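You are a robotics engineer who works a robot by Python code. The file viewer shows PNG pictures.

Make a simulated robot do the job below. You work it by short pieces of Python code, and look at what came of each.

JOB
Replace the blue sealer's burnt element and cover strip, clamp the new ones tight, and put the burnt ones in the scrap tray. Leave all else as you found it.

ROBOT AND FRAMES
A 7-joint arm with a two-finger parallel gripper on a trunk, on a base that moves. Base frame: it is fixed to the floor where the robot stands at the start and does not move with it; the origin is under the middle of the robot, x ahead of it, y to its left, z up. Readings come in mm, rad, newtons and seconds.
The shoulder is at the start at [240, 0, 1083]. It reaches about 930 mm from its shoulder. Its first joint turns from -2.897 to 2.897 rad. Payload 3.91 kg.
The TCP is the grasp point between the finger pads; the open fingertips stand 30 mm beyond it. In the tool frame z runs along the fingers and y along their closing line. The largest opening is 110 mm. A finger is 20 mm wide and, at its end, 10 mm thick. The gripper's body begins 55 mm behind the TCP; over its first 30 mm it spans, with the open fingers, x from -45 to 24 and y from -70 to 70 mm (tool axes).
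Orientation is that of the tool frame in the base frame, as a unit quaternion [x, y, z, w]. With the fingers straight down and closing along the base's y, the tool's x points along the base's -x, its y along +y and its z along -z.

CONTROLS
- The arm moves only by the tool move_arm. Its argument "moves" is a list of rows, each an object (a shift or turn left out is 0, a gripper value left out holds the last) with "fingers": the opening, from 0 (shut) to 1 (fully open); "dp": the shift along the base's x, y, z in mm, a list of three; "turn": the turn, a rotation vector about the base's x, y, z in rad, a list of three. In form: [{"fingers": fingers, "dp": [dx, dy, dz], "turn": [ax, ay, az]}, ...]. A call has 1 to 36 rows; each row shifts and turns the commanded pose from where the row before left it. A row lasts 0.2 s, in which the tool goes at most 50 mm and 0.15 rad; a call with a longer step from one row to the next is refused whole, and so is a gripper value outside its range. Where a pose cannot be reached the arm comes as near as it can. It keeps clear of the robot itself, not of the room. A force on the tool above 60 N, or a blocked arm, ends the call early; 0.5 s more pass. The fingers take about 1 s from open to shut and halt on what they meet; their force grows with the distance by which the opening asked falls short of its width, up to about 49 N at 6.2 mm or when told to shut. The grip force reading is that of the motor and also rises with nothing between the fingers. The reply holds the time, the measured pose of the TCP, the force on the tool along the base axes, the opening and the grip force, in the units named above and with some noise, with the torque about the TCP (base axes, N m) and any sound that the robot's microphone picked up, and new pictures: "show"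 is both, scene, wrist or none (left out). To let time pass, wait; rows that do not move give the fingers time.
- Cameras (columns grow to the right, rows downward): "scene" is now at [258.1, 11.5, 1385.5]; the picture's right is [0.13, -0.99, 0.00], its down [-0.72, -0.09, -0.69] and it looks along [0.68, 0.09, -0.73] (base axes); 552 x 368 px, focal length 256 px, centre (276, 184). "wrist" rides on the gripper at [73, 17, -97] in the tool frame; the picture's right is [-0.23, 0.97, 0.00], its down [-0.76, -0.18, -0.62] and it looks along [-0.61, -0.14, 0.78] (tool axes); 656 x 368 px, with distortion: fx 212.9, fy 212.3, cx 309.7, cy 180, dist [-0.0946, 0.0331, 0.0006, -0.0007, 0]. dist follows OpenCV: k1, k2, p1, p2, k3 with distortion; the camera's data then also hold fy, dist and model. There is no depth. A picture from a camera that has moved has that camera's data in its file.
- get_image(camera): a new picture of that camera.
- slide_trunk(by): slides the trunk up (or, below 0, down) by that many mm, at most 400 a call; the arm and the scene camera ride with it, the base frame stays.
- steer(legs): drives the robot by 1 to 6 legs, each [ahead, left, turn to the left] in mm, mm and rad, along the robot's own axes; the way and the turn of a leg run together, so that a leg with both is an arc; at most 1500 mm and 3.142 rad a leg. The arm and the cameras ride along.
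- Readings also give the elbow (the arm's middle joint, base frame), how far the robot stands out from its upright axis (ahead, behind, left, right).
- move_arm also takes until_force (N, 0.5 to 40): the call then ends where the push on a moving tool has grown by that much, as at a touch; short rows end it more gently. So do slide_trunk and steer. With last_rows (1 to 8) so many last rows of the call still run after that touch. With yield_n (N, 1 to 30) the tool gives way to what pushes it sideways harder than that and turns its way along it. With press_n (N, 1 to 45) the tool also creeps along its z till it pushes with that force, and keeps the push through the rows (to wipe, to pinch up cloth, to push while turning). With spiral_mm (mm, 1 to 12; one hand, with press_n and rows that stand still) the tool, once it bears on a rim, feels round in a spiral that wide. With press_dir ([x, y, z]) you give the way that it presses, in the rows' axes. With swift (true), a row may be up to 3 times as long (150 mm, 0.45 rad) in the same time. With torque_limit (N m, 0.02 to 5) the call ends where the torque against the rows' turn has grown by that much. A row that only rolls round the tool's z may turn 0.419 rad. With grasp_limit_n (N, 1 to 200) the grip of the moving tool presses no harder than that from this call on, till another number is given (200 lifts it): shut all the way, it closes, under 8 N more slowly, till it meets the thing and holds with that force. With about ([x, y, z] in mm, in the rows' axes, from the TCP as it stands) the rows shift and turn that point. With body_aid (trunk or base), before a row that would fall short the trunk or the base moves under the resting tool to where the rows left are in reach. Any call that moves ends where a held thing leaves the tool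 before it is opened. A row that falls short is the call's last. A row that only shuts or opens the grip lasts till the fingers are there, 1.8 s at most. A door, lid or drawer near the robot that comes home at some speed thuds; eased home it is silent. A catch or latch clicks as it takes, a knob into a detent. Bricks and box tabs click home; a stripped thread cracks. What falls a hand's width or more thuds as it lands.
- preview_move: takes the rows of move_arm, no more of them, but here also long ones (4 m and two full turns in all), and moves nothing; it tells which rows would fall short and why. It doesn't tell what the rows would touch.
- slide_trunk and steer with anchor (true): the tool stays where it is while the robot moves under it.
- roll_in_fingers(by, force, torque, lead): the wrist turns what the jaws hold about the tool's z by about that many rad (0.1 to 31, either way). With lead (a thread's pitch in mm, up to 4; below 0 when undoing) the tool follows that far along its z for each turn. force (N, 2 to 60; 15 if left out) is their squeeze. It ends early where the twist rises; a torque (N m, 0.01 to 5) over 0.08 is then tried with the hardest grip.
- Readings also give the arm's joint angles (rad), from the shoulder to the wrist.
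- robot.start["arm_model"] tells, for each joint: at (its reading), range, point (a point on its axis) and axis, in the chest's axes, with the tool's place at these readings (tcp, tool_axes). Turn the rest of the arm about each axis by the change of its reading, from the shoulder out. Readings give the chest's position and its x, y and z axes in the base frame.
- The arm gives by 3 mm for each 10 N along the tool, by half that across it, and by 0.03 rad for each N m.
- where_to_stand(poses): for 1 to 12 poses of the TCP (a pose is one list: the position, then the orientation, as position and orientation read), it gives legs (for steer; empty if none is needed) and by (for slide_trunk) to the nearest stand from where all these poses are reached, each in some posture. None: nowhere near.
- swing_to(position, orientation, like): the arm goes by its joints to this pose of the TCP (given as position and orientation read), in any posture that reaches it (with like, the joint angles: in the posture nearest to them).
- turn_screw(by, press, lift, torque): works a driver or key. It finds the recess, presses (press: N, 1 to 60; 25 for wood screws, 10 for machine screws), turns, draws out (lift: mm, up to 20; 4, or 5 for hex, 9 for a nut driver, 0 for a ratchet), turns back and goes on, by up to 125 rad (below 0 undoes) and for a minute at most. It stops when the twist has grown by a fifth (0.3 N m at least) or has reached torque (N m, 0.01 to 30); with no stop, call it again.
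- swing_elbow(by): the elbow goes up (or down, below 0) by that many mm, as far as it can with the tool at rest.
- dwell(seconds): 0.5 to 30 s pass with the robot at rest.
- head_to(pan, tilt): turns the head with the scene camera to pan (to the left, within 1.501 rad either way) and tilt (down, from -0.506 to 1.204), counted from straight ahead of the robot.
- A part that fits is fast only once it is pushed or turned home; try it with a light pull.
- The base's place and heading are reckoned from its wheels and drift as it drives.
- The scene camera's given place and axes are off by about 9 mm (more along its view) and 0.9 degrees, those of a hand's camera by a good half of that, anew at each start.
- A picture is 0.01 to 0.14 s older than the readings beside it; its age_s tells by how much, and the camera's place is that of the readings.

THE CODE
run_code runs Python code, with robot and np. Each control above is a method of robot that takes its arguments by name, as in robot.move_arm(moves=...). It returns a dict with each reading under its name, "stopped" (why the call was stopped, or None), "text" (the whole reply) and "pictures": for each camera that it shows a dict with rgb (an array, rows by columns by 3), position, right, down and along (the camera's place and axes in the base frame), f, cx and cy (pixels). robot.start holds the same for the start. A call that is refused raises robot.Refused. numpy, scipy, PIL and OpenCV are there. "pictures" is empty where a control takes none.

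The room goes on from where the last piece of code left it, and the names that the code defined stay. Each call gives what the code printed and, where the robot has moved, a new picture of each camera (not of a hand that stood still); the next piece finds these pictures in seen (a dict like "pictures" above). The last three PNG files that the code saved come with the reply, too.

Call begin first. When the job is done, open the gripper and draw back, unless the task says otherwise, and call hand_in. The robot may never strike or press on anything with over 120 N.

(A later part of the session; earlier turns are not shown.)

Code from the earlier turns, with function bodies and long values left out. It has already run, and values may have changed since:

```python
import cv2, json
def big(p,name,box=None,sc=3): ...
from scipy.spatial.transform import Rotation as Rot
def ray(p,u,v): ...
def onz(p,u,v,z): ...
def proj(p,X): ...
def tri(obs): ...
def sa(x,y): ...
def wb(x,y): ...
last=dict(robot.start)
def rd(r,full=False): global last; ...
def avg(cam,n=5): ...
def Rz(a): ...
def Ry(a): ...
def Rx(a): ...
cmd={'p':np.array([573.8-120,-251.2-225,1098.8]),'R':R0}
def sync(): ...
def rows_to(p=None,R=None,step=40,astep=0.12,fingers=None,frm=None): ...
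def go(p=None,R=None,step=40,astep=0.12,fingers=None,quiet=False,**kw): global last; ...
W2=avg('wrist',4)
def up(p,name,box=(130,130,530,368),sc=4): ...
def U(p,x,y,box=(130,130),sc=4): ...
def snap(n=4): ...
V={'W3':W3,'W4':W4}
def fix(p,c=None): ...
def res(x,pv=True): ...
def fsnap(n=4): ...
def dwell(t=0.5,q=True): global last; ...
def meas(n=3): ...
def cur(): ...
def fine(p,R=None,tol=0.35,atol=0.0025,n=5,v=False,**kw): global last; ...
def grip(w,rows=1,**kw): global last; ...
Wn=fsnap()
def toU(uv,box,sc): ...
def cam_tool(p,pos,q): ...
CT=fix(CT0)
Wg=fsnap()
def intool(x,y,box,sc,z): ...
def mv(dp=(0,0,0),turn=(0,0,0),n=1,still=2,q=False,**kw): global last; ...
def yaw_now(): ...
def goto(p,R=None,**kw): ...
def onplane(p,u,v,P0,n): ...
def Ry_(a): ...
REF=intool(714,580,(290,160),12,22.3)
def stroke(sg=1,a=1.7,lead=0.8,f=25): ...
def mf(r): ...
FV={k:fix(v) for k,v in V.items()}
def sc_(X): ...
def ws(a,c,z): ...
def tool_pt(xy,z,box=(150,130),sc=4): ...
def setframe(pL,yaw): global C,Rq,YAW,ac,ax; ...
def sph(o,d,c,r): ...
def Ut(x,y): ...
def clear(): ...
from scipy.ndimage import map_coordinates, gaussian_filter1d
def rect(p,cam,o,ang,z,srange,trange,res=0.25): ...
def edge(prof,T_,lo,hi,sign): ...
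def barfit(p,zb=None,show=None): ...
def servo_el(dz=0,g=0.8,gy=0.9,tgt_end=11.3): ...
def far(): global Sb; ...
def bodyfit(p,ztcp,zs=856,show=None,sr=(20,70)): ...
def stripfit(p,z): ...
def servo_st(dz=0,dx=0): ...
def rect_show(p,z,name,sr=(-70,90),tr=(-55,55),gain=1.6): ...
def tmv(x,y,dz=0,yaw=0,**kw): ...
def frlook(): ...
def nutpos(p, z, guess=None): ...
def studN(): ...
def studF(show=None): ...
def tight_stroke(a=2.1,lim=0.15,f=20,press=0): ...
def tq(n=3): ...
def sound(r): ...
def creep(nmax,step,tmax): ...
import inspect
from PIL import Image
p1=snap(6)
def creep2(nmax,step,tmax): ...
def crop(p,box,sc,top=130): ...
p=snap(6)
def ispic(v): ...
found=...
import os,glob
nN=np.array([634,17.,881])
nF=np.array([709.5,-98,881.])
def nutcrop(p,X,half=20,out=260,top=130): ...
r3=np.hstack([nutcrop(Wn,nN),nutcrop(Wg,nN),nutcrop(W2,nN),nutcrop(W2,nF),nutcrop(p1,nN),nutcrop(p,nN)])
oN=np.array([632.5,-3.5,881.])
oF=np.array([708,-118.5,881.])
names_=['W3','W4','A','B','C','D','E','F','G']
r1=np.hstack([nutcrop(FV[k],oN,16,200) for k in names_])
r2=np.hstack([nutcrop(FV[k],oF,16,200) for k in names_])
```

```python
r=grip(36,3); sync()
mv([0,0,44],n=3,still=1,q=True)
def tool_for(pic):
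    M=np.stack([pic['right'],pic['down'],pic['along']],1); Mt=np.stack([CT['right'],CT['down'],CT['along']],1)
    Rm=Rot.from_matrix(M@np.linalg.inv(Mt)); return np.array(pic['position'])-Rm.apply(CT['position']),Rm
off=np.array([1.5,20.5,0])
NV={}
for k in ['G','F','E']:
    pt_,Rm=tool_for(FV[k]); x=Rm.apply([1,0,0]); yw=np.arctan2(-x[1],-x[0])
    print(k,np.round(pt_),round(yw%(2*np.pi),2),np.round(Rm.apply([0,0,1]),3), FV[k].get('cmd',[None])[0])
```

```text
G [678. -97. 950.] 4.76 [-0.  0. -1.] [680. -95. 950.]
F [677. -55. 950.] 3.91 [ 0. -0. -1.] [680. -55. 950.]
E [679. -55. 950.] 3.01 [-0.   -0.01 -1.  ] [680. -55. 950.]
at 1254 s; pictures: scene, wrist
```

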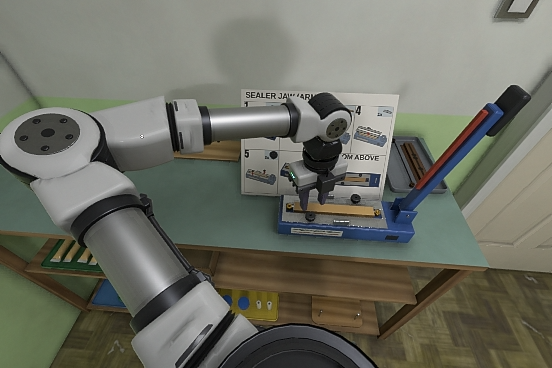

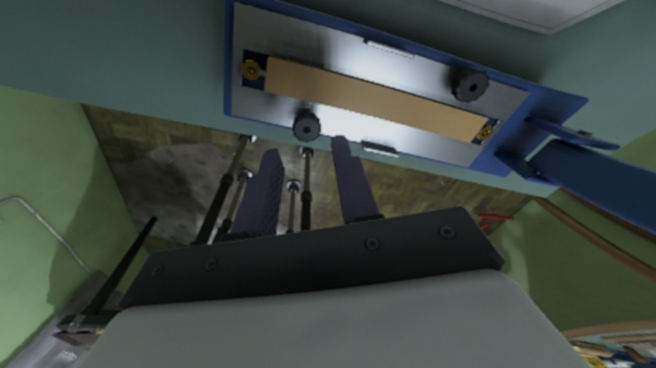

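```python
def goyaw(p,yw):
    y0=yaw_now(); y0=y0 if y0>-1.0 else y0+2*np.pi
    n=int(np.ceil(abs(yw-y0)/1.5)); p0=cur()[0] if isinstance(cur()[0],np.ndarray) else np.array(last['position'])
    sync(); p0=cmd['p'].copy()
    for i in range(1,max(n,1)+1):
        f_=i/max(n,1); go(p0+(np.array(p)-p0)*f_,Ry_(y0+(yw-y0)*f_),step=25,quiet=True)
    dwell(0.5)
for k in ['G','E','C','W3']:
    pt_,Rm=tool_for(FV[k]); x=Rm.apply([1,0,0]); yw=np.arctan2(-x[1],-x[0]); yw=yw if yw>-1 else yw+2*np.pi
    goyaw(pt_+off,yw)
    e=pt_+off-np.array(last['position']); mv(e,n=1,still=3,q=True)
    NV[k]=fsnap(10); print(k,round(yw,2),np.round(NV[k]['position']-FV[k]['position']-off,1),last['stopped'])
ks=['G','E','C','W3']
rows_=[np.hstack([nutcrop(D[k],X+o,16,200,160) for k in ks for D,o in ((FV,0),(NV,off))]) for X in (oN,oF)]
Image.fromarray(np.vstack(rows_)).save('a.png')
```

```text
G 4.76 [-2.  -0.9  1.1] None
E 3.01 [ 1.8 -1.1  1.3] None
C 1.62 [0.5 1.  2.5] None
W3 0.0 [ 1.4 -1.1  2.2] None
at 1272 s; pictures: scene, wrist, a.png
```

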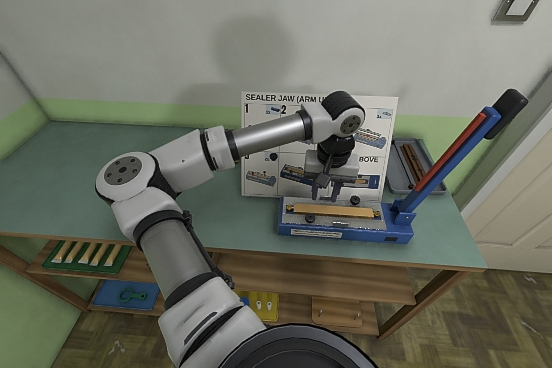

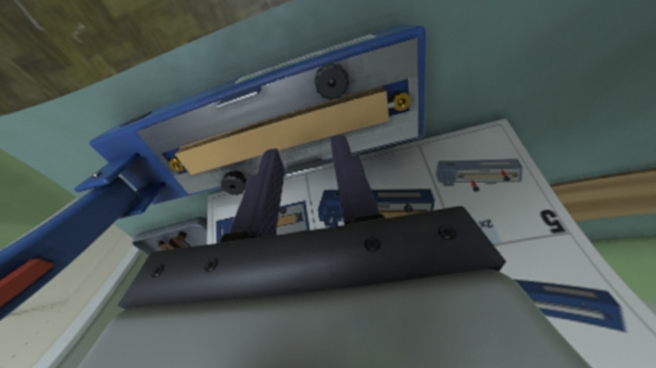

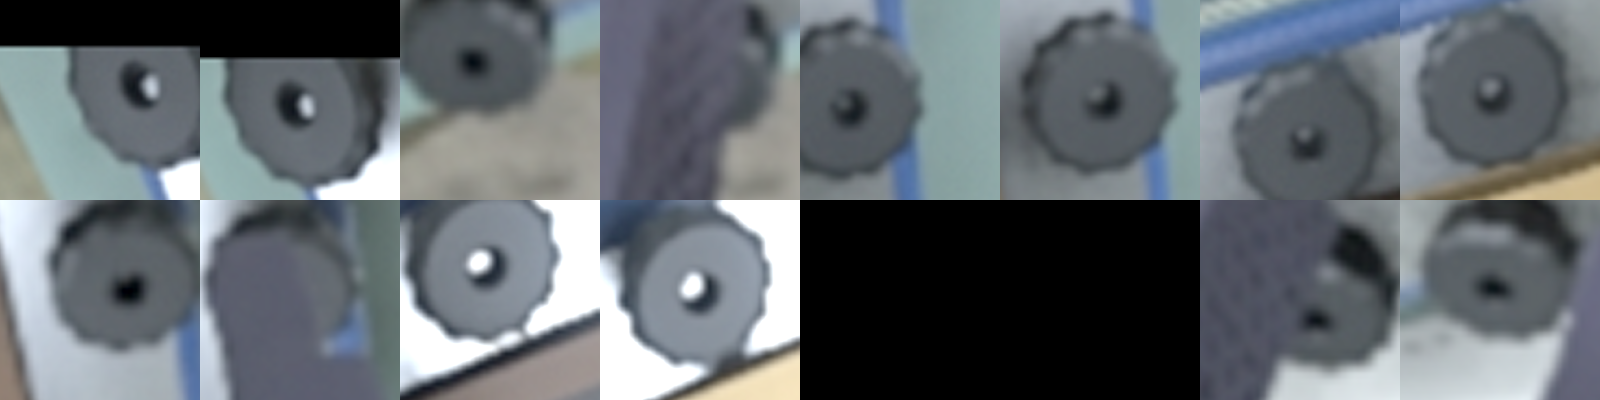

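```python
def plan(p,X,half=15,res=0.2):
    im,S,T_=rect(p,p,X,0,X[2],(-half,half),(-half,half),res); return im,S
def centre(p,X):
    # centre of the nut's top face: uniform ring between bore and rim, dark bore
    X=np.array(X,float)
    for it in range(2):
        im,S=plan(p,X,22,0.25); g=im.mean(2)
        yy,xx=np.mgrid[-44:45,-44:45]*0.25; rr=np.hypot(xx,yy)
        K=((rr>4.2)&(rr<10.3)).astype(np.float32); K/=K.sum()
        m=cv2.filter2D(g,-1,K); v=cv2.filter2D(g*g,-1,K)-m*m
        sat=cv2.filter2D(im.max(2)-im.min(2),-1,K)
        c=np.sqrt(np.maximum(v,0))+0.5*sat+100*(m>110)+100*(m<15); c[:48]=1e9;c[-48:]=1e9;c[:,:48]=1e9;c[:,-48:]=1e9
        i,j=np.unravel_index(np.argmin(c),c.shape); X=X+[S[i],S[j],0]
    return X
for nm,X,ks in (('N',oN+[6,0,0],['W3','W4','A','B','C','E','F']),('F',oF+[6,0,0],['W4','A','B','D','E','G'])):
    obs=[]
    for k in ks:
        c=centre(FV[k],X); uv=proj(FV[k],np.array([c]))[0]; obs.append((FV[k],*uv)); print(nm,k,np.round(c,1))
    print(nm,tri(obs))
for k in ['C','W3']: print('new N',k,centre(NV[k],nN))
print('new F E',centre(NV['E'],nF))
```

```text
N W3 [641.   -3.5 881. ]
N W4 [641.   -2.2 881. ]
N A [640.2  -1.8 881. ]
N B [641.   -2.2 881. ]
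N C [640.8  -3.  881. ]
N E [640.5  -3.  881. ]
N F [639.2  -3.2 881. ]
N (array([640.66,  -3.21, 882.3 ]), [0.4, 0.1, 1.0, 0.5, 0.3, 0.6, 0.5])
F W4 [ 713.2 -117.2  881. ]
F A [ 712.8 -117.2  881. ]
F B [ 713.5 -117.8  881. ]
F D [ 714.8 -116.8  881. ]
F E [ 713.  -118.2  881. ]
F G [ 712.8 -118.   881. ]
F (array([ 713.18, -117.46,  881.67]), [0.4, 0.8, 0.3, 1.4, 0.6, 0.5])
new N C [633.  18. 881.]
new N W3 [633.75  16.25 881.  ]
new F E [709.75 -98.75 881.  ]
at 1272 s; pictures: none, as the robot has not moved
```

```python
oN=np.array([640.6,-3.0,882.]); oF=np.array([713.2,-117.5,882.]); nN=np.array([633.4,17.2,882.]); nF=np.array([709.7,-98.5,882.])
Rd=Rot.from_rotvec([0,0,0.018])
def series(k,old,new,ds=(9,6,3,0,-3,-6,-9)):
    pt_,Rm=tool_for(FV[k]); x=Rm.apply([1,0,0]); yw=np.arctan2(-x[1],-x[0]); yw=(yw if yw>-1 else yw+2*np.pi)+0.018
    t=new+Rd.apply(pt_-old); u=Rd.apply(FV[k]['position']-old); u[2]=0; u/=np.linalg.norm(u)
    out=[]
    for i,d in enumerate(ds):
        if i==0: goyaw(t+u*d,yw)
        else: go(t+u*d,Ry_(yw),quiet=True); dwell(0.5)
        out.append(fsnap(8))
    return out
SE=series('E',oF,nF); SG=series('G',oN,nN)
def strip_(L): return np.hstack([nutcrop(p,X,9,200,220) for p,X in L])
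Image.fromarray(np.vstack([strip_([(FV['E'],oF)]+[(p,nF) for p in SE]),strip_([(FV['G'],oN)]+[(p,nN) for p in SG])])).save('a.png')
```

```text
at 1296 s; pictures: scene, wrist, a.png
```

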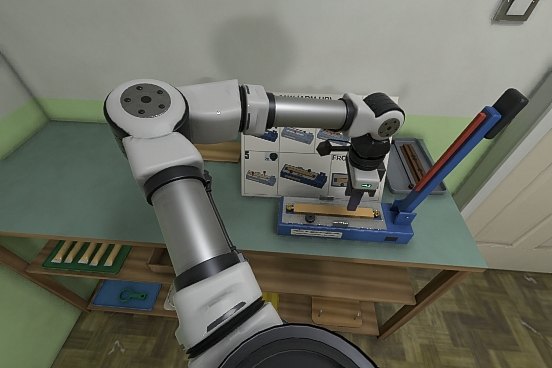

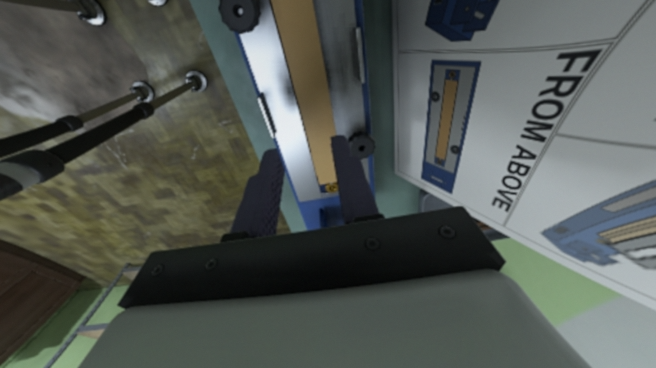

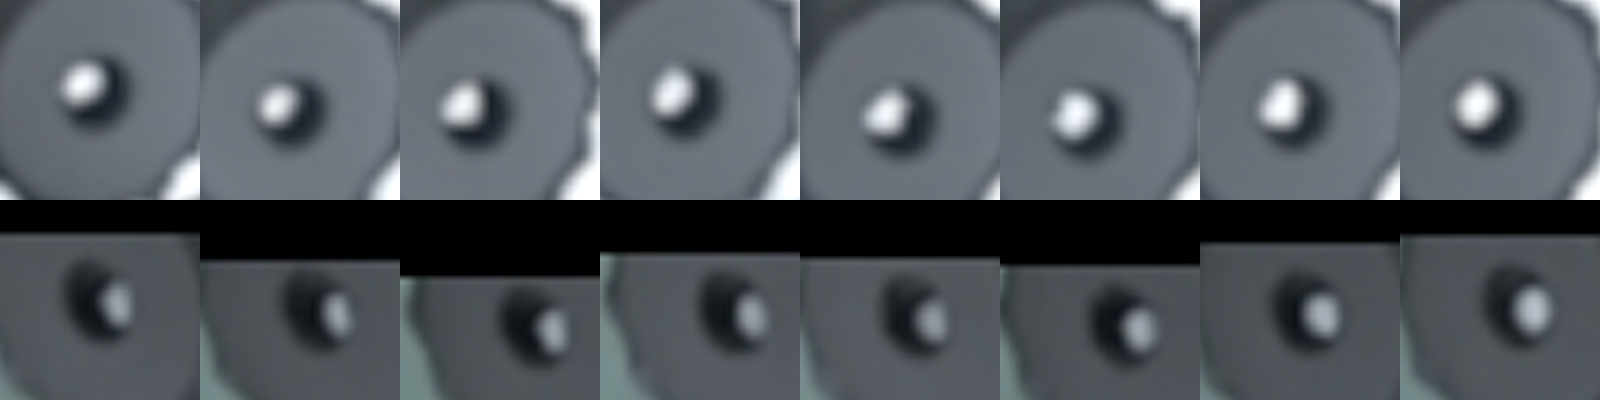

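```python
def gauge(p,X):
    X=np.array(X,float)
    for it in range(3):
        im,S=plan(p,X,7,0.1); g=im.mean(2); xx,yy=np.meshgrid(S,S,indexing='ij'); rr=np.hypot(xx,yy)
        top=np.median(g[(rr>5.2)&(rr<6.8)&(g>5)])
        m=(rr<(6 if it==0 else 4.8))&(g>5)
        dk=np.clip(0.9-g/top,0,None)*m; br=np.clip(g/top-1.1,0,None)*m
        w=(dk>0.15)|(br>0.2); import scipy.ndimage as ni
        w=ni.binary_closing(w,iterations=10)
        X=X+[xx[w].mean(),yy[w].mean(),0]
    c=p['position']-X; tn=np.hypot(c[0],c[1])/c[2]
    cd=np.array([(dk*xx).sum(),(dk*yy).sum()])/dk.sum(); cb=np.array([(br*xx).sum(),(br*yy).sum()])/max(br.sum(),1e-9)
    return 'tan %.3f top %.0f dark %.2f bright %.2f sep %.2f peak %.0f  X %s'%(tn,top,dk.sum()*.01,br.sum()*.01,np.linalg.norm(cd-cb),g[m].max(),np.round(X[:2],1))
print('far  old',gauge(FV['E'],oF))
for p in SE: print('far  new',gauge(p,nF))
print('near old',gauge(FV['G'],oN))
for p in SG: print('near new',gauge(p,nN))
```

```text
far  old tan 0.309 top 68 dark 10.60 bright 11.47 sep 2.86 peak 219  X [ 713.3 -117.6]
far  new tan 0.368 top 75 dark 11.33 bright 6.87 sep 2.95 peak 202  X [708.1 -98. ]
far  new tan 0.351 top 73 dark 11.50 bright 10.18 sep 3.01 peak 209  X [708.5 -96.6]
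far  new tan 0.332 top 71 dark 10.81 bright 11.06 sep 3.06 peak 205  X [709.4 -97.6]
far  new tan 0.315 top 70 dark 10.62 bright 11.30 sep 3.09 peak 210  X [707.2 -98.6]
far  new tan 0.297 top 69 dark 9.15 bright 13.10 sep 2.98 peak 215  X [707.5 -97.4]
far  new tan 0.279 top 70 dark 8.94 bright 14.43 sep 2.90 peak 222  X [708.2 -98.1]
far  new tan 0.262 top 69 dark 9.65 bright 13.23 sep 2.72 peak 222  X [708.3 -97.5]
near old tan 0.343 top 48 dark 13.98 bright 4.78 sep 2.90 peak 117  X [640.3  -3.4]
near new tan 0.377 top 45 dark 14.06 bright 4.65 sep 2.99 peak 113  X [634.6  15.9]
near new tan 0.354 top 44 dark 13.51 bright 5.49 sep 2.93 peak 115  X [635.7  14.4]
near new tan 0.338 top 49 dark 14.04 bright 4.34 sep 2.83 peak 112  X [636.1  15.4]
near new tan 0.321 top 50 dark 13.10 bright 3.36 sep 2.74 peak 105  X [634.2  15.4]
near new tan 0.302 top 44 dark 12.83 bright 6.93 sep 2.71 peak 120  X [634.8  14.6]
near new tan 0.285 top 44 dark 12.49 bright 8.93 sep 2.64 peak 129  X [633.6  15.9]
near new tan 0.268 top 46 dark 10.84 bright 10.97 sep 2.69 peak 145  X [634.9  16.1]
at 1296 s; pictures: none, as the robot has not moved
```

```python
def onto(xy,yw,z=904.8):
    goyaw([xy[0],xy[1],max(945,last['position'][2])],yw)
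    go([xy[0],xy[1],920],Ry_(yw),step=12,quiet=True)
    go([xy[0],xy[1],z],Ry_(yw),step=5,until_force=5,quiet=True)
    for it in range(3):
        dwell(0.5); p=snap(5); zz=last['position'][2]-881.2
        e=nutpos(p,zz)-REF[:2]; print('pos',last['position'],'e',e)
        if np.abs(e).max()<=0.6: break
        tmv(*np.clip(e*0.6,-1.5,1.5))
def prof(n,step,tmax,ns=3):
    y0=yaw_now(); L=[]
    for i in range(n):
        k=int(np.ceil(abs(step)/0.04)); r=mv(turn=[0,0,-step],n=k,still=1,q=True); T=tq(ns)
        L.append((yaw_now()%(2*np.pi),T,last['grip_width']))
        print('yaw %.3f T %.3f w %.1f gf %.0f'%(L[-1]+(last['grasp_force'],)),mf(last),sound(r))
        if T*np.sign(step)>tmax: break
    return L
onto([709.7,-97.8],2.93)
r=grip(0,3,grasp_limit_n=200); r=grip(0,3); rd(r)
LA=prof(20,-0.1,0.3)
```

```text
pos [709.4, -96.1, 904.0] e [1.  0.8]
pos [709.5, -97.7, 903.2] e [0.2 0.6]
pos [709.5, -97.7, 903.2] e [0.2 0.6]
t 1309.8 pos [709.8, -98.0, 903.2] q [0.994, -0.107, -0.003, -0.001] F [1.5, 1.2, 0.2] T [-0.06, -0.01, 0.04] w 22.8 gf 48.6 stop None
   > mean force: [0.87, 0.89, -0.29]
   > joints allow a turn about the tool's z of: [3.84, -2.094]
yaw 3.025 T -0.060 w 22.8 gf 49 [ 3.83  0.85 -0.21] []
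yaw 3.132 T -0.100 w 22.8 gf 49 [3.04 3.1  0.23] []
yaw 3.230 T -0.087 w 22.8 gf 49 [2.12 3.49 0.25] []
yaw 3.330 T -0.077 w 22.8 gf 49 [2.37 3.2  0.08] []
yaw 3.433 T -0.103 w 22.8 gf 50 [2.14 2.49 0.1 ] []
yaw 3.530 T -0.087 w 22.8 gf 49 [2.73 2.8  0.29] []
yaw 3.631 T -0.067 w 22.8 gf 50 [1.92 3.39 0.37] []
yaw 3.732 T -0.070 w 22.8 gf 50 [2.55 3.26 0.49] []
yaw 3.831 T -0.073 w 22.8 gf 49 [2.96 3.3  0.21] []
yaw 3.930 T -0.053 w 22.8 gf 49 [-0.18  2.95  0.37] []
yaw 4.029 T -0.103 w 22.8 gf 49 [ 1.92  3.4  -0.25] []
yaw 4.129 T -0.097 w 22.8 gf 50 [-0.77  3.52 -0.05] []
yaw 4.231 T -0.090 w 22.8 gf 49 [ 2.26  2.59 -0.13] []
yaw 4.333 T -0.067 w 22.8 gf 50 [1.54 3.25 0.6 ] []
yaw 4.429 T -0.060 w 22.8 gf 49 [2.43 3.96 0.8 ] []
yaw 4.530 T -0.077 w 22.8 gf 49 [-0.47  3.54  0.31] []
yaw 4.629 T -0.057 w 22.8 gf 49 [-0.49  3.78  0.34] []
yaw 4.731 T -0.083 w 22.8 gf 50 [-0.73  3.28 -0.22] []
yaw 4.833 T -0.057 w 22.8 gf 48 [-0.58  4.16  0.08] []
yaw 4.928 T -0.053 w 22.8 gf 49 [-0.64  3.74 -0.07] []
at 1348 s; pictures: scene, wrist
```

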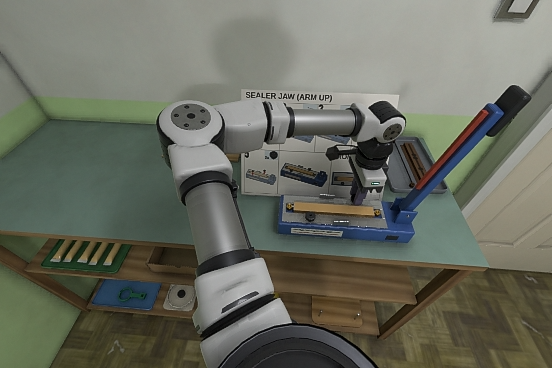

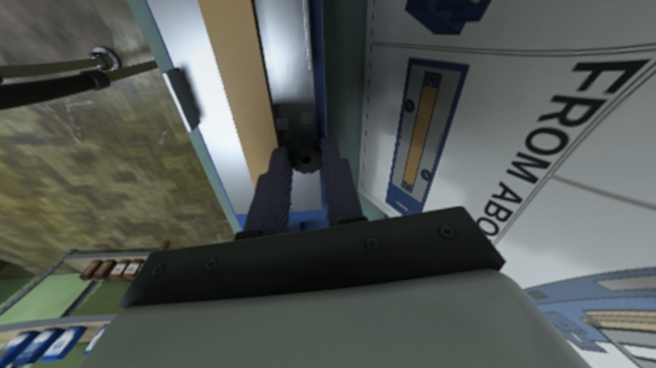

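```python
LB=prof(19,0.1,0.25)
if LB[-1][1]<0.25: LC=prof(20,0.015,0.3)
```

```text
yaw 4.831 T 0.080 w 22.8 gf 49 [-0.39  3.5  -0.01] []
yaw 4.738 T 0.077 w 22.8 gf 49 [-0.77  3.45 -0.41] []
yaw 4.635 T 0.073 w 22.8 gf 49 [-1.04  3.66  0.75] []
yaw 4.531 T 0.097 w 22.8 gf 49 [-0.8   3.69  0.77] []
yaw 4.436 T 0.087 w 22.8 gf 49 [-0.74  3.65  0.55] []
yaw 4.337 T 0.083 w 22.8 gf 49 [1.87 3.5  0.11] []
yaw 4.235 T 0.100 w 22.8 gf 49 [-0.87  3.86 -0.57] []
yaw 4.134 T 0.107 w 22.8 gf 49 [ 1.73  3.19 -0.2 ] []
yaw 4.037 T 0.093 w 22.8 gf 50 [2.04 3.18 0.11] []
yaw 3.936 T 0.097 w 22.8 gf 48 [1.18 3.34 0.27] []
yaw 3.835 T 0.090 w 22.8 gf 49 [1.96 2.98 0.37] []
yaw 3.736 T 0.087 w 22.8 gf 49 [1.75 3.5  0.04] []
yaw 3.637 T 0.110 w 22.8 gf 49 [ 2.06  3.01 -0.02] []
yaw 3.534 T 0.117 w 22.8 gf 49 [1.43 3.49 0.28] []
yaw 3.437 T 0.127 w 22.8 gf 49 [2.27 3.23 0.67] []
yaw 3.338 T 0.103 w 22.8 gf 49 [2.16 2.74 0.14] []
yaw 3.232 T 0.127 w 22.8 gf 49 [ 2.82  1.1  -0.09] []
yaw 3.134 T 0.133 w 22.8 gf 49 [2.62 0.68 0.24] []
yaw 3.038 T 0.100 w 22.8 gf 49 [2.71 1.27 0.04] []
yaw 3.022 T 0.120 w 22.8 gf 49 [ 2.87  0.93 -0.46] []
yaw 3.006 T 0.130 w 22.8 gf 49 [ 2.87  1.17 -0.25] []
yaw 2.987 T 0.123 w 22.8 gf 49 [2.88 0.68 0.17] []
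yaw 2.973 T 0.113 w 22.8 gf 49 [2.9  0.86 0.17] []
yaw 2.959 T 0.110 w 22.8 gf 49 [3.43 0.81 0.1 ] []
yaw 2.941 T 0.093 w 22.8 gf 50 [3.35 0.68 0.27] []
yaw 2.927 T 0.127 w 22.8 gf 49 [ 2.56  1.77 -0.18] []
yaw 2.919 T 0.263 w 22.8 gf 49 [2.87 0.97 0.3 ] []
yaw 2.915 T 0.477 w 22.8 gf 49 [2.79 0.94 0.12] []
at 1399 s; pictures: scene, wrist
```

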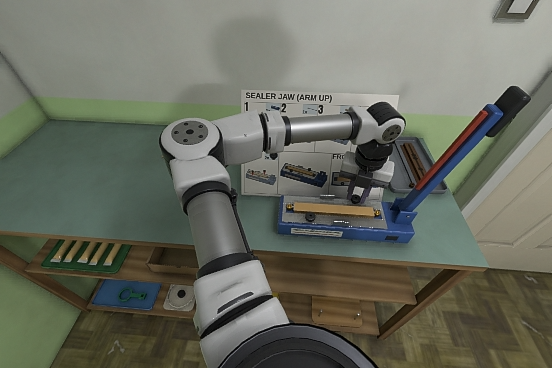

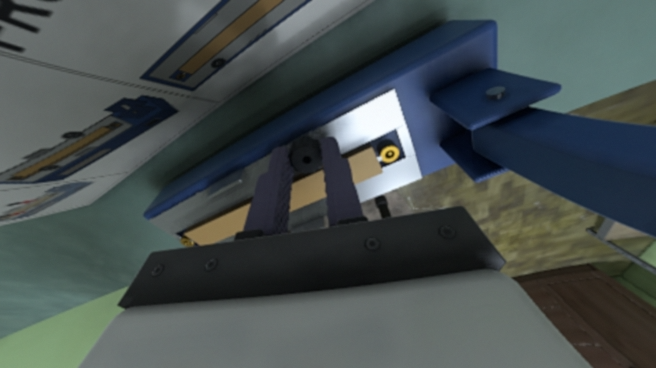

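```python
r=grip(36,3); sync()
mv([0,0,41],n=3,still=1,q=True)
go([650,10,946],Ry_(2.9),step=30,quiet=True)
onto([633.6,17.2],0.68,z=905.5)
r=grip(0,3,grasp_limit_n=200); r=grip(0,3); rd(r)
LD=prof(32,-0.1,0.5,2)
```

```text
pos [634.5, 17.0, 906.2] e [2.  0.6]
pos [633.1, 17.1, 907.0] e [-0.6  0.2]
t 1414.1 pos [632.7, 17.5, 906.9] q [-0.334, 0.943, 0.0, 0.002] F [-1.8, 2.5, 0.7] T [0.13, 0.21, 0.03] w 23.2 gf 49.5 stop None
   > mean force: [-1.81, 2.37, -0.04]
   > joints allow a turn about the tool's z of: [1.571, -4.363]
yaw 0.769 T -0.355 w 23.3 gf 49 [-0.44  0.23 -0.32] []
yaw 0.869 T -0.360 w 23.3 gf 49 [ 0.25  0.43 -0.43] []
yaw 0.972 T -0.400 w 23.3 gf 49 [0.53 0.15 2.29] []
yaw 1.068 T -0.385 w 23.3 gf 49 [0.76 0.18 2.71] []
yaw 1.165 T -0.335 w 23.4 gf 49 [ 0.32 -0.07 -0.09] []
yaw 1.271 T -0.380 w 23.4 gf 49 [0.77 0.31 2.46] []
yaw 1.375 T -0.295 w 23.4 gf 49 [-0.06  0.19  3.16] []
yaw 1.470 T -0.285 w 23.4 gf 49 [0.65 0.11 0.15] []
yaw 1.571 T -0.250 w 23.4 gf 49 [0.19 0.03 2.83] []
yaw 1.670 T -0.280 w 23.4 gf 49 [ 0.3  -0.32  2.67] []
yaw 1.771 T -0.285 w 23.4 gf 49 [ 0.59 -0.04 -0.13] []
yaw 1.869 T -0.280 w 23.4 gf 49 [ 0.38  0.25 -0.08] []
yaw 1.977 T -0.225 w 23.4 gf 49 [ 0.23 -0.03  2.43] []
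yaw 2.074 T -0.235 w 23.4 gf 49 [0.41 0.08 0.52] []
yaw 2.174 T -0.250 w 23.4 gf 49 [ 0.22 -0.45  2.4 ] []
yaw 2.275 T -0.200 w 23.4 gf 49 [-0.49  0.14  0.08] []
yaw 2.373 T -0.200 w 23.4 gf 49 [0.04 0.05 0.43] []
yaw 2.473 T -0.220 w 23.3 gf 49 [0.23 0.63 2.42] []
yaw 2.576 T -0.250 w 23.3 gf 49 [ 0.11  0.18 -0.11] []
yaw 2.673 T -0.210 w 23.3 gf 49 [-0.13  0.11  0.22] []
yaw 2.777 T -0.190 w 23.3 gf 50 [0.74 0.71 2.48] []
yaw 2.877 T -0.160 w 23.3 gf 49 [0.19 0.26 2.77] []
yaw 2.971 T -0.125 w 23.3 gf 49 [0.17 0.62 0.11] []
yaw 3.076 T -0.200 w 23.3 gf 48 [0.58 0.28 2.95] []
yaw 3.176 T -0.200 w 23.3 gf 50 [ 0.05 -0.23  0.23] []
yaw 3.270 T -0.170 w 23.3 gf 48 [-0.36  0.81  0.43] []
yaw 3.374 T -0.140 w 23.3 gf 49 [-0.1   2.71  2.85] []
yaw 3.479 T -0.165 w 23.3 gf 49 [-0.87  2.94 -0.3 ] []
yaw 3.573 T -0.150 w 23.3 gf 49 [-0.35  3.85  0.3 ] []
yaw 3.672 T -0.125 w 23.3 gf 49 [0.18 2.13 0.18] []
yaw 3.772 T -0.150 w 23.3 gf 49 [-0.35  2.67 -0.07] []
yaw 3.874 T -0.085 w 23.3 gf 49 [ 0.79 -0.25 -0.09] []
at 1460 s; pictures: scene, wrist
```

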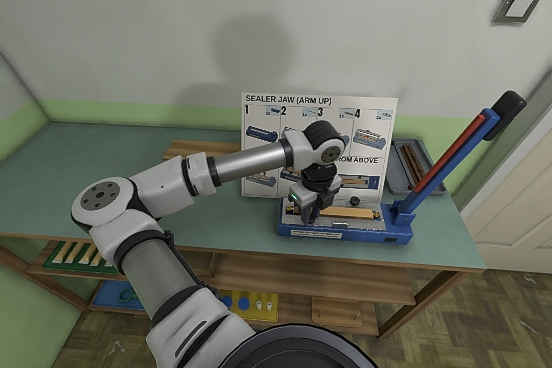

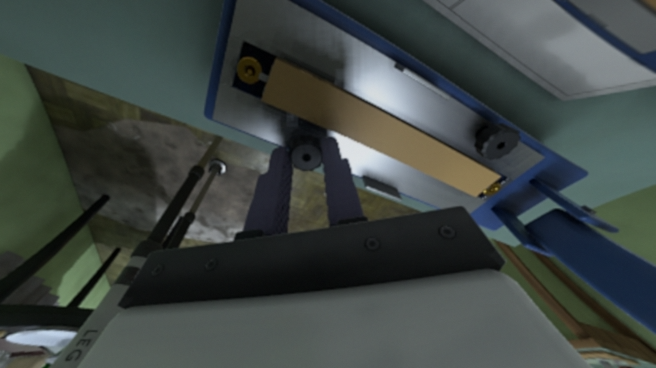

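```python
LE=prof(15,0.2,0.5,2)
if LE[-1][1]<0.5: LF=prof(32,0.03,0.56,2)
```

```text
yaw 3.684 T 0.185 w 22.9 gf 49 [ 1.07 -0.08  2.72] []
yaw 3.477 T 0.130 w 22.9 gf 49 [ 2.7  -0.12  2.34] []
yaw 3.282 T 0.210 w 22.9 gf 49 [3.49 0.64 0.07] []
yaw 3.084 T 0.260 w 22.9 gf 49 [3.05 0.13 0.4 ] []
yaw 2.887 T 0.250 w 22.9 gf 49 [0.2  0.21 0.02] []
yaw 2.684 T 0.260 w 22.9 gf 49 [0.37 0.18 0.11] []
yaw 2.482 T 0.275 w 22.9 gf 49 [-0.28 -0.07 -0.16] []
yaw 2.286 T 0.305 w 22.9 gf 49 [-0.06 -0.34 -0.01] []
yaw 2.083 T 0.295 w 22.9 gf 49 [ 0.31 -0.28  0.25] []
yaw 1.886 T 0.290 w 22.9 gf 49 [-0.78 -0.39  0.51] []
yaw 1.687 T 0.315 w 22.9 gf 49 [-0.1  -0.24 -0.54] []
yaw 1.490 T 0.380 w 23.2 gf 49 [ 0.   -0.31 -0.15] []
yaw 1.290 T 0.460 w 23.2 gf 49 [ 0.04 -0.11  0.24] []
yaw 1.087 T 0.410 w 23.2 gf 49 [ 0.02 -0.57  0.26] []
yaw 0.887 T 0.460 w 23.3 gf 49 [-1.03 -0.76  0.24] []
yaw 0.856 T 0.375 w 23.3 gf 49 [ 0.12 -0.43  0.34] []
yaw 0.832 T 0.400 w 23.3 gf 48 [-0.01 -0.3  -0.31] []
yaw 0.801 T 0.540 w 23.3 gf 49 [-0.35 -0.13  0.15] []
yaw 0.767 T 0.450 w 23.3 gf 49 [-0.14 -0.27 -0.08] []
yaw 0.741 T 0.485 w 23.3 gf 49 [-0.28 -0.2   0.26] []
yaw 0.709 T 0.545 w 23.2 gf 49 [-0.53 -0.38 -0.08] []
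yaw 0.679 T 0.410 w 23.2 gf 49 [-0.25 -0.29 -0.29] []
yaw 0.654 T 0.420 w 23.2 gf 50 [ 0.08 -0.23  0.44] []
yaw 0.622 T 0.530 w 23.2 gf 49 [-0.35 -0.06  0.7 ] []
yaw 0.593 T 0.600 w 23.2 gf 49 [-0.67 -0.28  0.08] []
at 1497 s; pictures: scene, wrist
```

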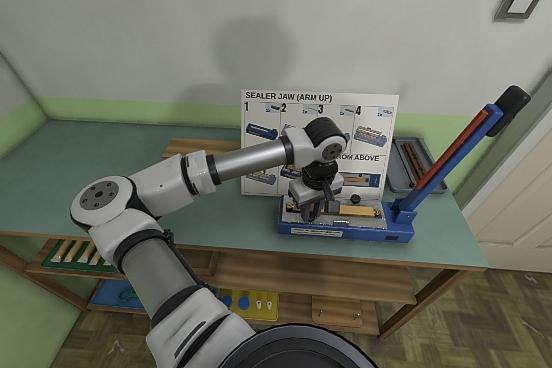

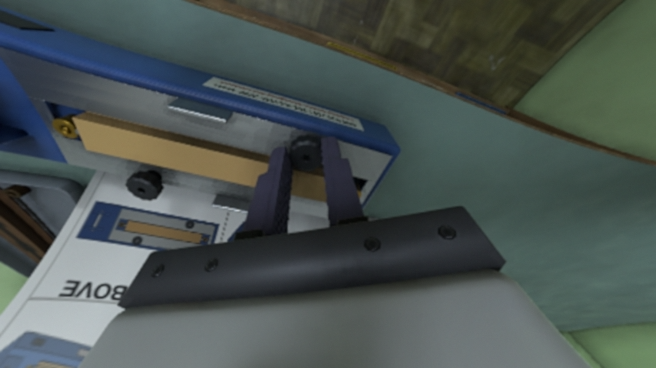

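```python
for i in range(30):
    L=prof(1,0.025,0.68,3)
    if L[-1][1]>0.68 or L[-1][2]>23.7: break
```

```text
yaw 0.561 T 0.343 w 23.2 gf 50 [-0.16 -0.01  0.02] []
yaw 0.537 T 0.420 w 23.2 gf 49 [-0.36 -0.07  0.39] []
yaw 0.514 T 0.397 w 23.2 gf 49 [-0.07 -0.21  0.23] []
yaw 0.489 T 0.360 w 23.2 gf 49 [-0.2  -0.58  0.38] []
yaw 0.464 T 0.400 w 23.2 gf 49 [-0.06 -0.13  0.6 ] []
yaw 0.438 T 0.413 w 23.2 gf 50 [-0.14  0.14 -0.19] []
yaw 0.413 T 0.383 w 23.2 gf 49 [ 0.01  0.12 -0.06] []
yaw 0.389 T 0.373 w 23.2 gf 49 [-0.29 -0.74  0.1 ] []
yaw 0.362 T 0.420 w 23.1 gf 49 [0.09 0.37 0.09] []
yaw 0.334 T 0.403 w 23.5 gf 49 [-0.21  0.24 -0.05] []
yaw 0.313 T 0.380 w 23.3 gf 50 [-0.19 -0.3  -0.38] []
yaw 0.285 T 0.413 w 23.4 gf 49 [0.07 0.42 0.62] []
yaw 0.263 T 0.417 w 23.4 gf 49 [-0.24 -0.25  0.12] []
yaw 0.241 T 0.440 w 23.4 gf 49 [-0.14  0.05 -0.14] []
yaw 0.214 T 0.393 w 23.4 gf 49 [-0.01 -0.46  0.08] []
yaw 0.188 T 0.393 w 23.4 gf 49 [ 0.11 -0.3  -0.17] []
yaw 0.164 T 0.407 w 23.4 gf 49 [0.15 0.16 0.26] []
yaw 0.140 T 0.413 w 23.4 gf 48 [-0.19 -0.39  0.04] []
yaw 0.112 T 0.437 w 23.4 gf 50 [-0.32 -0.1  -0.03] []
yaw 0.086 T 0.420 w 23.4 gf 49 [-0.07 -0.62  0.31] []
yaw 0.064 T 0.410 w 23.4 gf 49 [ 0.09 -0.37  0.14] []
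yaw 0.040 T 0.387 w 23.4 gf 49 [-0.43  0.03 -0.26] []
yaw 0.014 T 0.443 w 23.4 gf 49 [-0.03 -0.2   0.33] []
yaw 6.273 T 0.460 w 23.4 gf 49 [-0.21  0.07  0.41] []
yaw 6.247 T 0.473 w 23.4 gf 49 [-0.39  0.2  -0.25] []
yaw 6.221 T 0.427 w 23.4 gf 49 [-0.7   2.9  -0.32] []
yaw 6.199 T 0.407 w 23.4 gf 49 [-1.15  3.1   0.1 ] []
yaw 6.173 T 0.420 w 23.5 gf 49 [-0.35  3.35  0.09] []
yaw 6.145 T 0.420 w 23.5 gf 49 [-0.08 -0.44 -0.2 ] []
yaw 6.121 T 0.447 w 23.5 gf 49 [0.16 0.82 0.14] []
at 1544 s; pictures: scene, wrist
```

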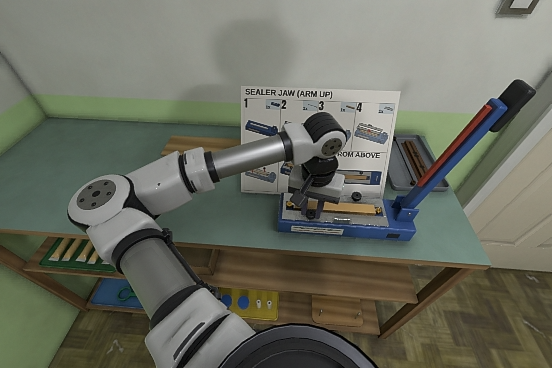

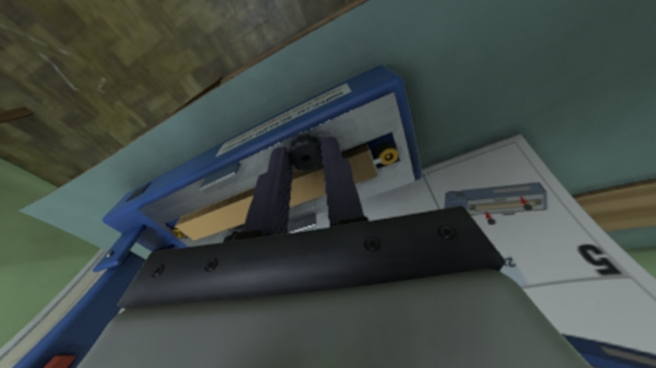

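```python
for i in range(11):
    L=prof(1,0.025,0.66,3)
    if L[-1][1]>0.66 or L[-1][2]>23.9: break
rd(last)
```

```text
yaw 6.101 T 0.407 w 23.5 gf 49 [0.4  0.88 0.2 ] []
yaw 6.075 T 0.423 w 23.5 gf 49 [-0.15  2.88 -0.22] []
yaw 6.049 T 0.423 w 23.5 gf 49 [-0.05  2.97 -0.13] []
yaw 6.023 T 0.423 w 23.4 gf 49 [-0.08  3.34 -0.11] []
yaw 5.998 T 0.413 w 23.4 gf 49 [-1.08  3.35  0.12] []
yaw 5.974 T 0.433 w 23.4 gf 49 [-0.95  2.98  0.05] []
yaw 5.948 T 0.453 w 23.4 gf 49 [ 0.19 -0.48  0.07] []
yaw 5.919 T 0.467 w 23.4 gf 48 [-0.2  -0.24  0.13] []
yaw 5.901 T 0.377 w 23.4 gf 49 [ 0.08  0.04 -0.02] []
yaw 5.874 T 0.437 w 23.5 gf 49 [-0.02 -0.43 -0.01] []
yaw 5.848 T 0.430 w 23.5 gf 49 [-0.32 -0.31 -0.27] []
t 1561.0 pos [634.3, 17.1, 905.5] q [0.216, 0.976, 0.0, 0.002] F [0.0, -0.8, 0.1] T [0.01, 0.0, 0.26] w 23.5 gf 49.0 stop None
   > mean force: [-0.32, -0.31, -0.27]
at 1561 s; pictures: scene, wrist
```

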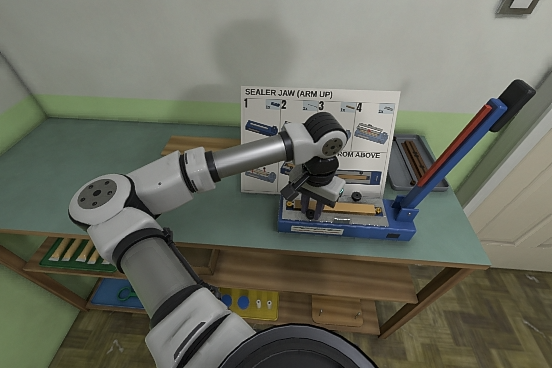

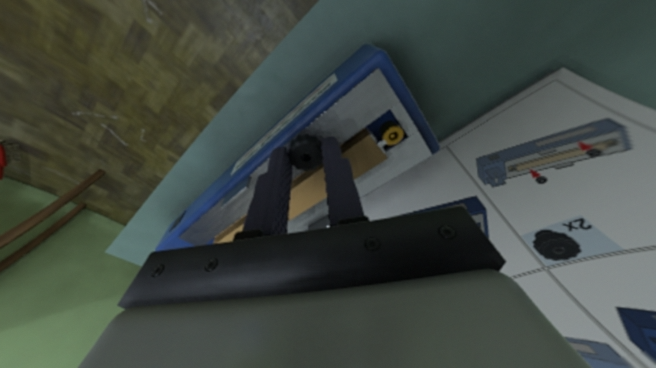

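```python
def restroke(back=0.80):
    grip(33,2); sync()
    y=yaw_now()+back
    go([633.8,17.2,905.8],Ry_(y),step=5,quiet=True); dwell(0.5)
    p=snap(4); e=nutpos(p,last['position'][2]-881.2)-REF[:2]; print('pos',last['position'],'e',e)
    grip(0,3,grasp_limit_n=200); r=grip(0,2); rd(r)
restroke()
for i in range(20):
    L=prof(1,0.04,0.66,3)
    if L[-1][1]>0.66 or L[-1][2]>24.0: break
```

```text
pos [632.5, 16.5, 905.6] e [-0.2 -0.2]
t 1566.6 pos [632.5, 16.6, 905.6] q [-0.181, 0.984, 0.001, 0.001] F [-0.3, 0.4, -0.2] T [-0.27, -0.03, 0.2] w 23.5 gf 48.8 stop None
   > mean force: [-0.17, 0.26, 0.2]
   > joints allow a turn about the tool's z of: [1.222, -4.712]
yaw 0.325 T 0.480 w 23.6 gf 49 [0.48 0.03 0.16] []
yaw 0.285 T 0.463 w 23.7 gf 49 [0.12 0.24 0.07] []
yaw 0.247 T 0.457 w 24.3 gf 49 [ 0.2  -0.23  0.16] []
at 1571 s; pictures: scene, wrist
```

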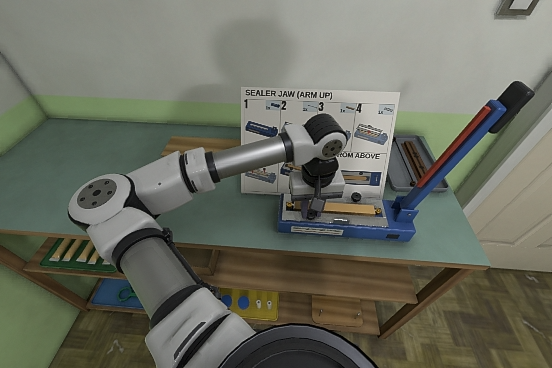

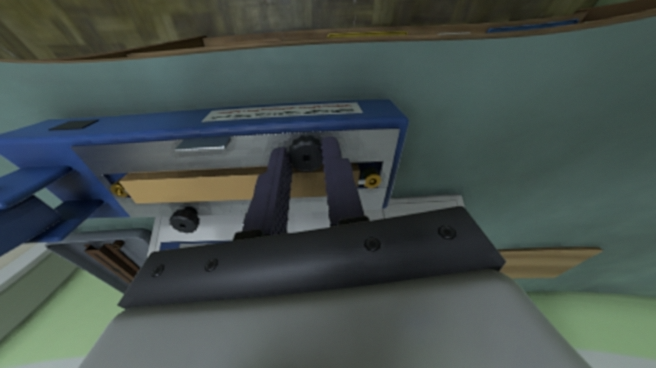

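```python
grip(33,2); sync(); pA=snap(8); yA=yaw_now()
restroke(0.24)
for i in range(20):
    L=prof(1,0.04,0.66,2)
    if L[-1][1]>0.66 or L[-1][2]>23.9: break
```

```text
pos [632.2, 17.0, 906.0] e [0.4 0. ]
t 1576.7 pos [632.2, 17.0, 906.0] q [-0.236, 0.972, 0.0, 0.002] F [-0.6, 0.3, -0.1] T [-0.04, 0.0, -0.06] w 23.1 gf 49.2 stop None
   > mean force: [0.31, 0.18, 0.25]
   > joints allow a turn about the tool's z of: [1.396, -4.538]
yaw 0.441 T 0.195 w 22.7 gf 49 [-0.13 -0.25  0.18] []
yaw 0.407 T 0.350 w 22.7 gf 49 [-0.16  0.51  2.76] []
yaw 0.368 T 0.490 w 23.1 gf 49 [ 0.24 -0.43  2.78] []
yaw 0.334 T 0.575 w 23.2 gf 49 [ 0.32 -0.38  3.05] []
yaw 0.293 T 0.585 w 23.3 gf 49 [ 1.13 -1.    0.48] []
yaw 0.251 T 0.640 w 23.4 gf 49 [ 0.72 -0.18  0.05] []
yaw 0.210 T 0.585 w 23.5 gf 49 [ 0.45 -0.41 -0.19] []
yaw 0.172 T 0.475 w 23.8 gf 49 [ 3.04 -0.11  0.07] []
yaw 0.128 T 0.560 w 23.9 gf 49 [0.38 0.08 0.08] []
yaw 0.090 T 0.480 w 23.9 gf 49 [ 0.54 -0.49  0.03] []
yaw 0.048 T 0.455 w 24.0 gf 50 [-0.18 -0.2   0.1 ] []
at 1588 s; pictures: scene, wrist
```

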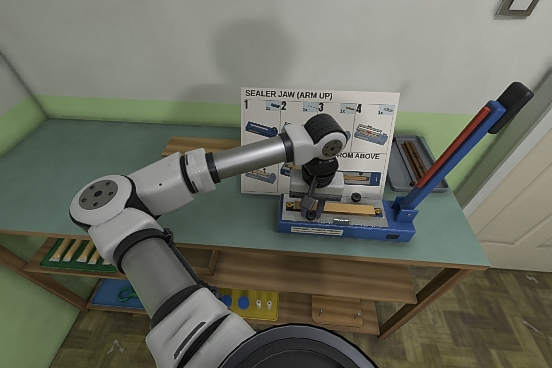

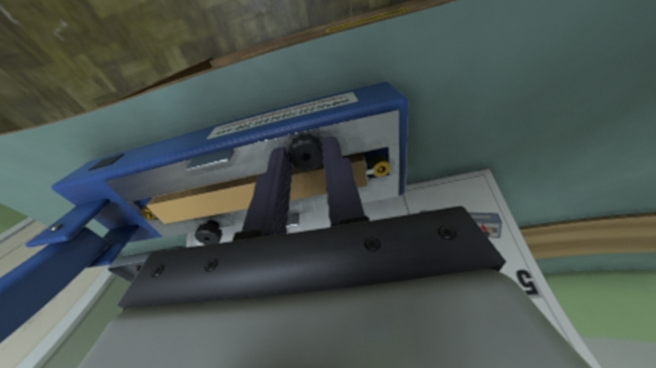

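```python
grip(33,2); sync()
go([633.8,17.2,905.8],Ry_(yA),step=5,quiet=True); dwell(0.5); pB=snap(8)
def lobes(p,zt):
    z=zt-881.2; c=nutpos(p,z)
    im,S,T_=rect(p,CT,c,0,z,(-16,16),(-16,16),0.1); g=im.mean(2)
    th=np.arange(np.pi-1.0,np.pi+1.0,0.02); rr=np.arange(9.5,15,0.05)
    P=map_coordinates(g,[(16+rr[None]*np.cos(th)[:,None])/0.1,(16+rr[None]*np.sin(th)[:,None])/0.1],order=1)
    e=rr[np.argmax(gaussian_filter1d(P,6,axis=1,order=1),1)]
    A=np.c_[np.ones_like(th),np.cos(th),np.sin(th),np.cos(12*th),np.sin(12*th)]; co=np.linalg.lstsq(A,e,rcond=None)[0]
    return np.arctan2(co[4],co[3])/12,np.hypot(co[3],co[4]),(255*np.clip(im/130,0,1)**0.7).astype(np.uint8)
a1,m1,i1=lobes(pA,905.6); a2,m2,i2=lobes(pB,last['position'][2]); print(a1,m1,a2,m2,yA,yaw_now())
Image.fromarray(cv2.resize(np.hstack([i1,i2]),None,fx=2,fy=2)).save('a.png')
```

```text
-0.2018730078650459 0.23654240566563262 -0.17485601219258487 0.1663820386229162 0.238540401037434 0.238540401037434
at 1590 s; pictures: scene, wrist, a.png
```

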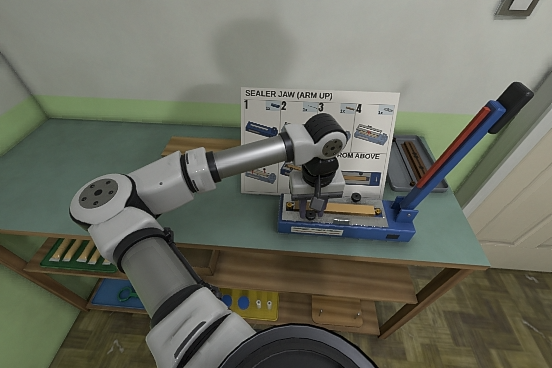

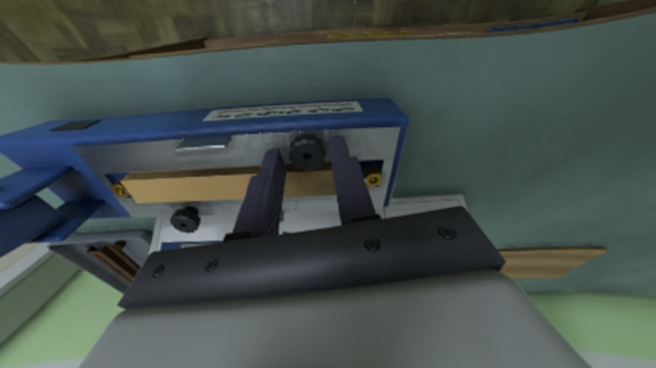

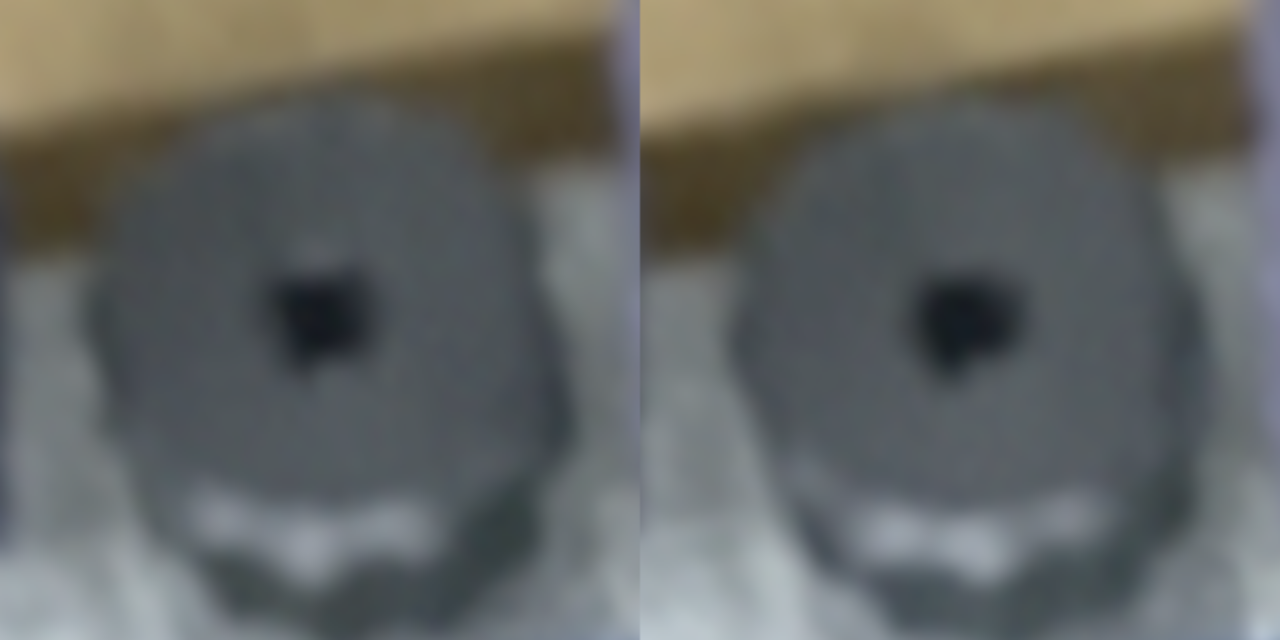

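```python
sync(); mv([0,0,44],n=3,still=1,q=True)
up(W2,'a.png',(100,130,600,368),3.2)
up(V['FrSeat'],'b.png',(100,130,600,368),3.2)
print(W2.get('cmd'),tool_for(fix(W2)))
print(tool_for(fix(W2))[1].as_quat(), tool_for(fix(W2))[1].apply([0,0,1]))
```

```text
None (array([583.92, -37.1 , 867.33]), Rotation.from_matrix(array([[-0.94, -0.  ,  0.34],
                            [-0.  ,  1.  ,  0.  ],
                            [-0.34,  0.  , -0.94]])))
[-0.    0.98  0.    0.17] [ 0.34  0.   -0.94]
at 1591 s; pictures: scene, wrist, a.png, b.png
```

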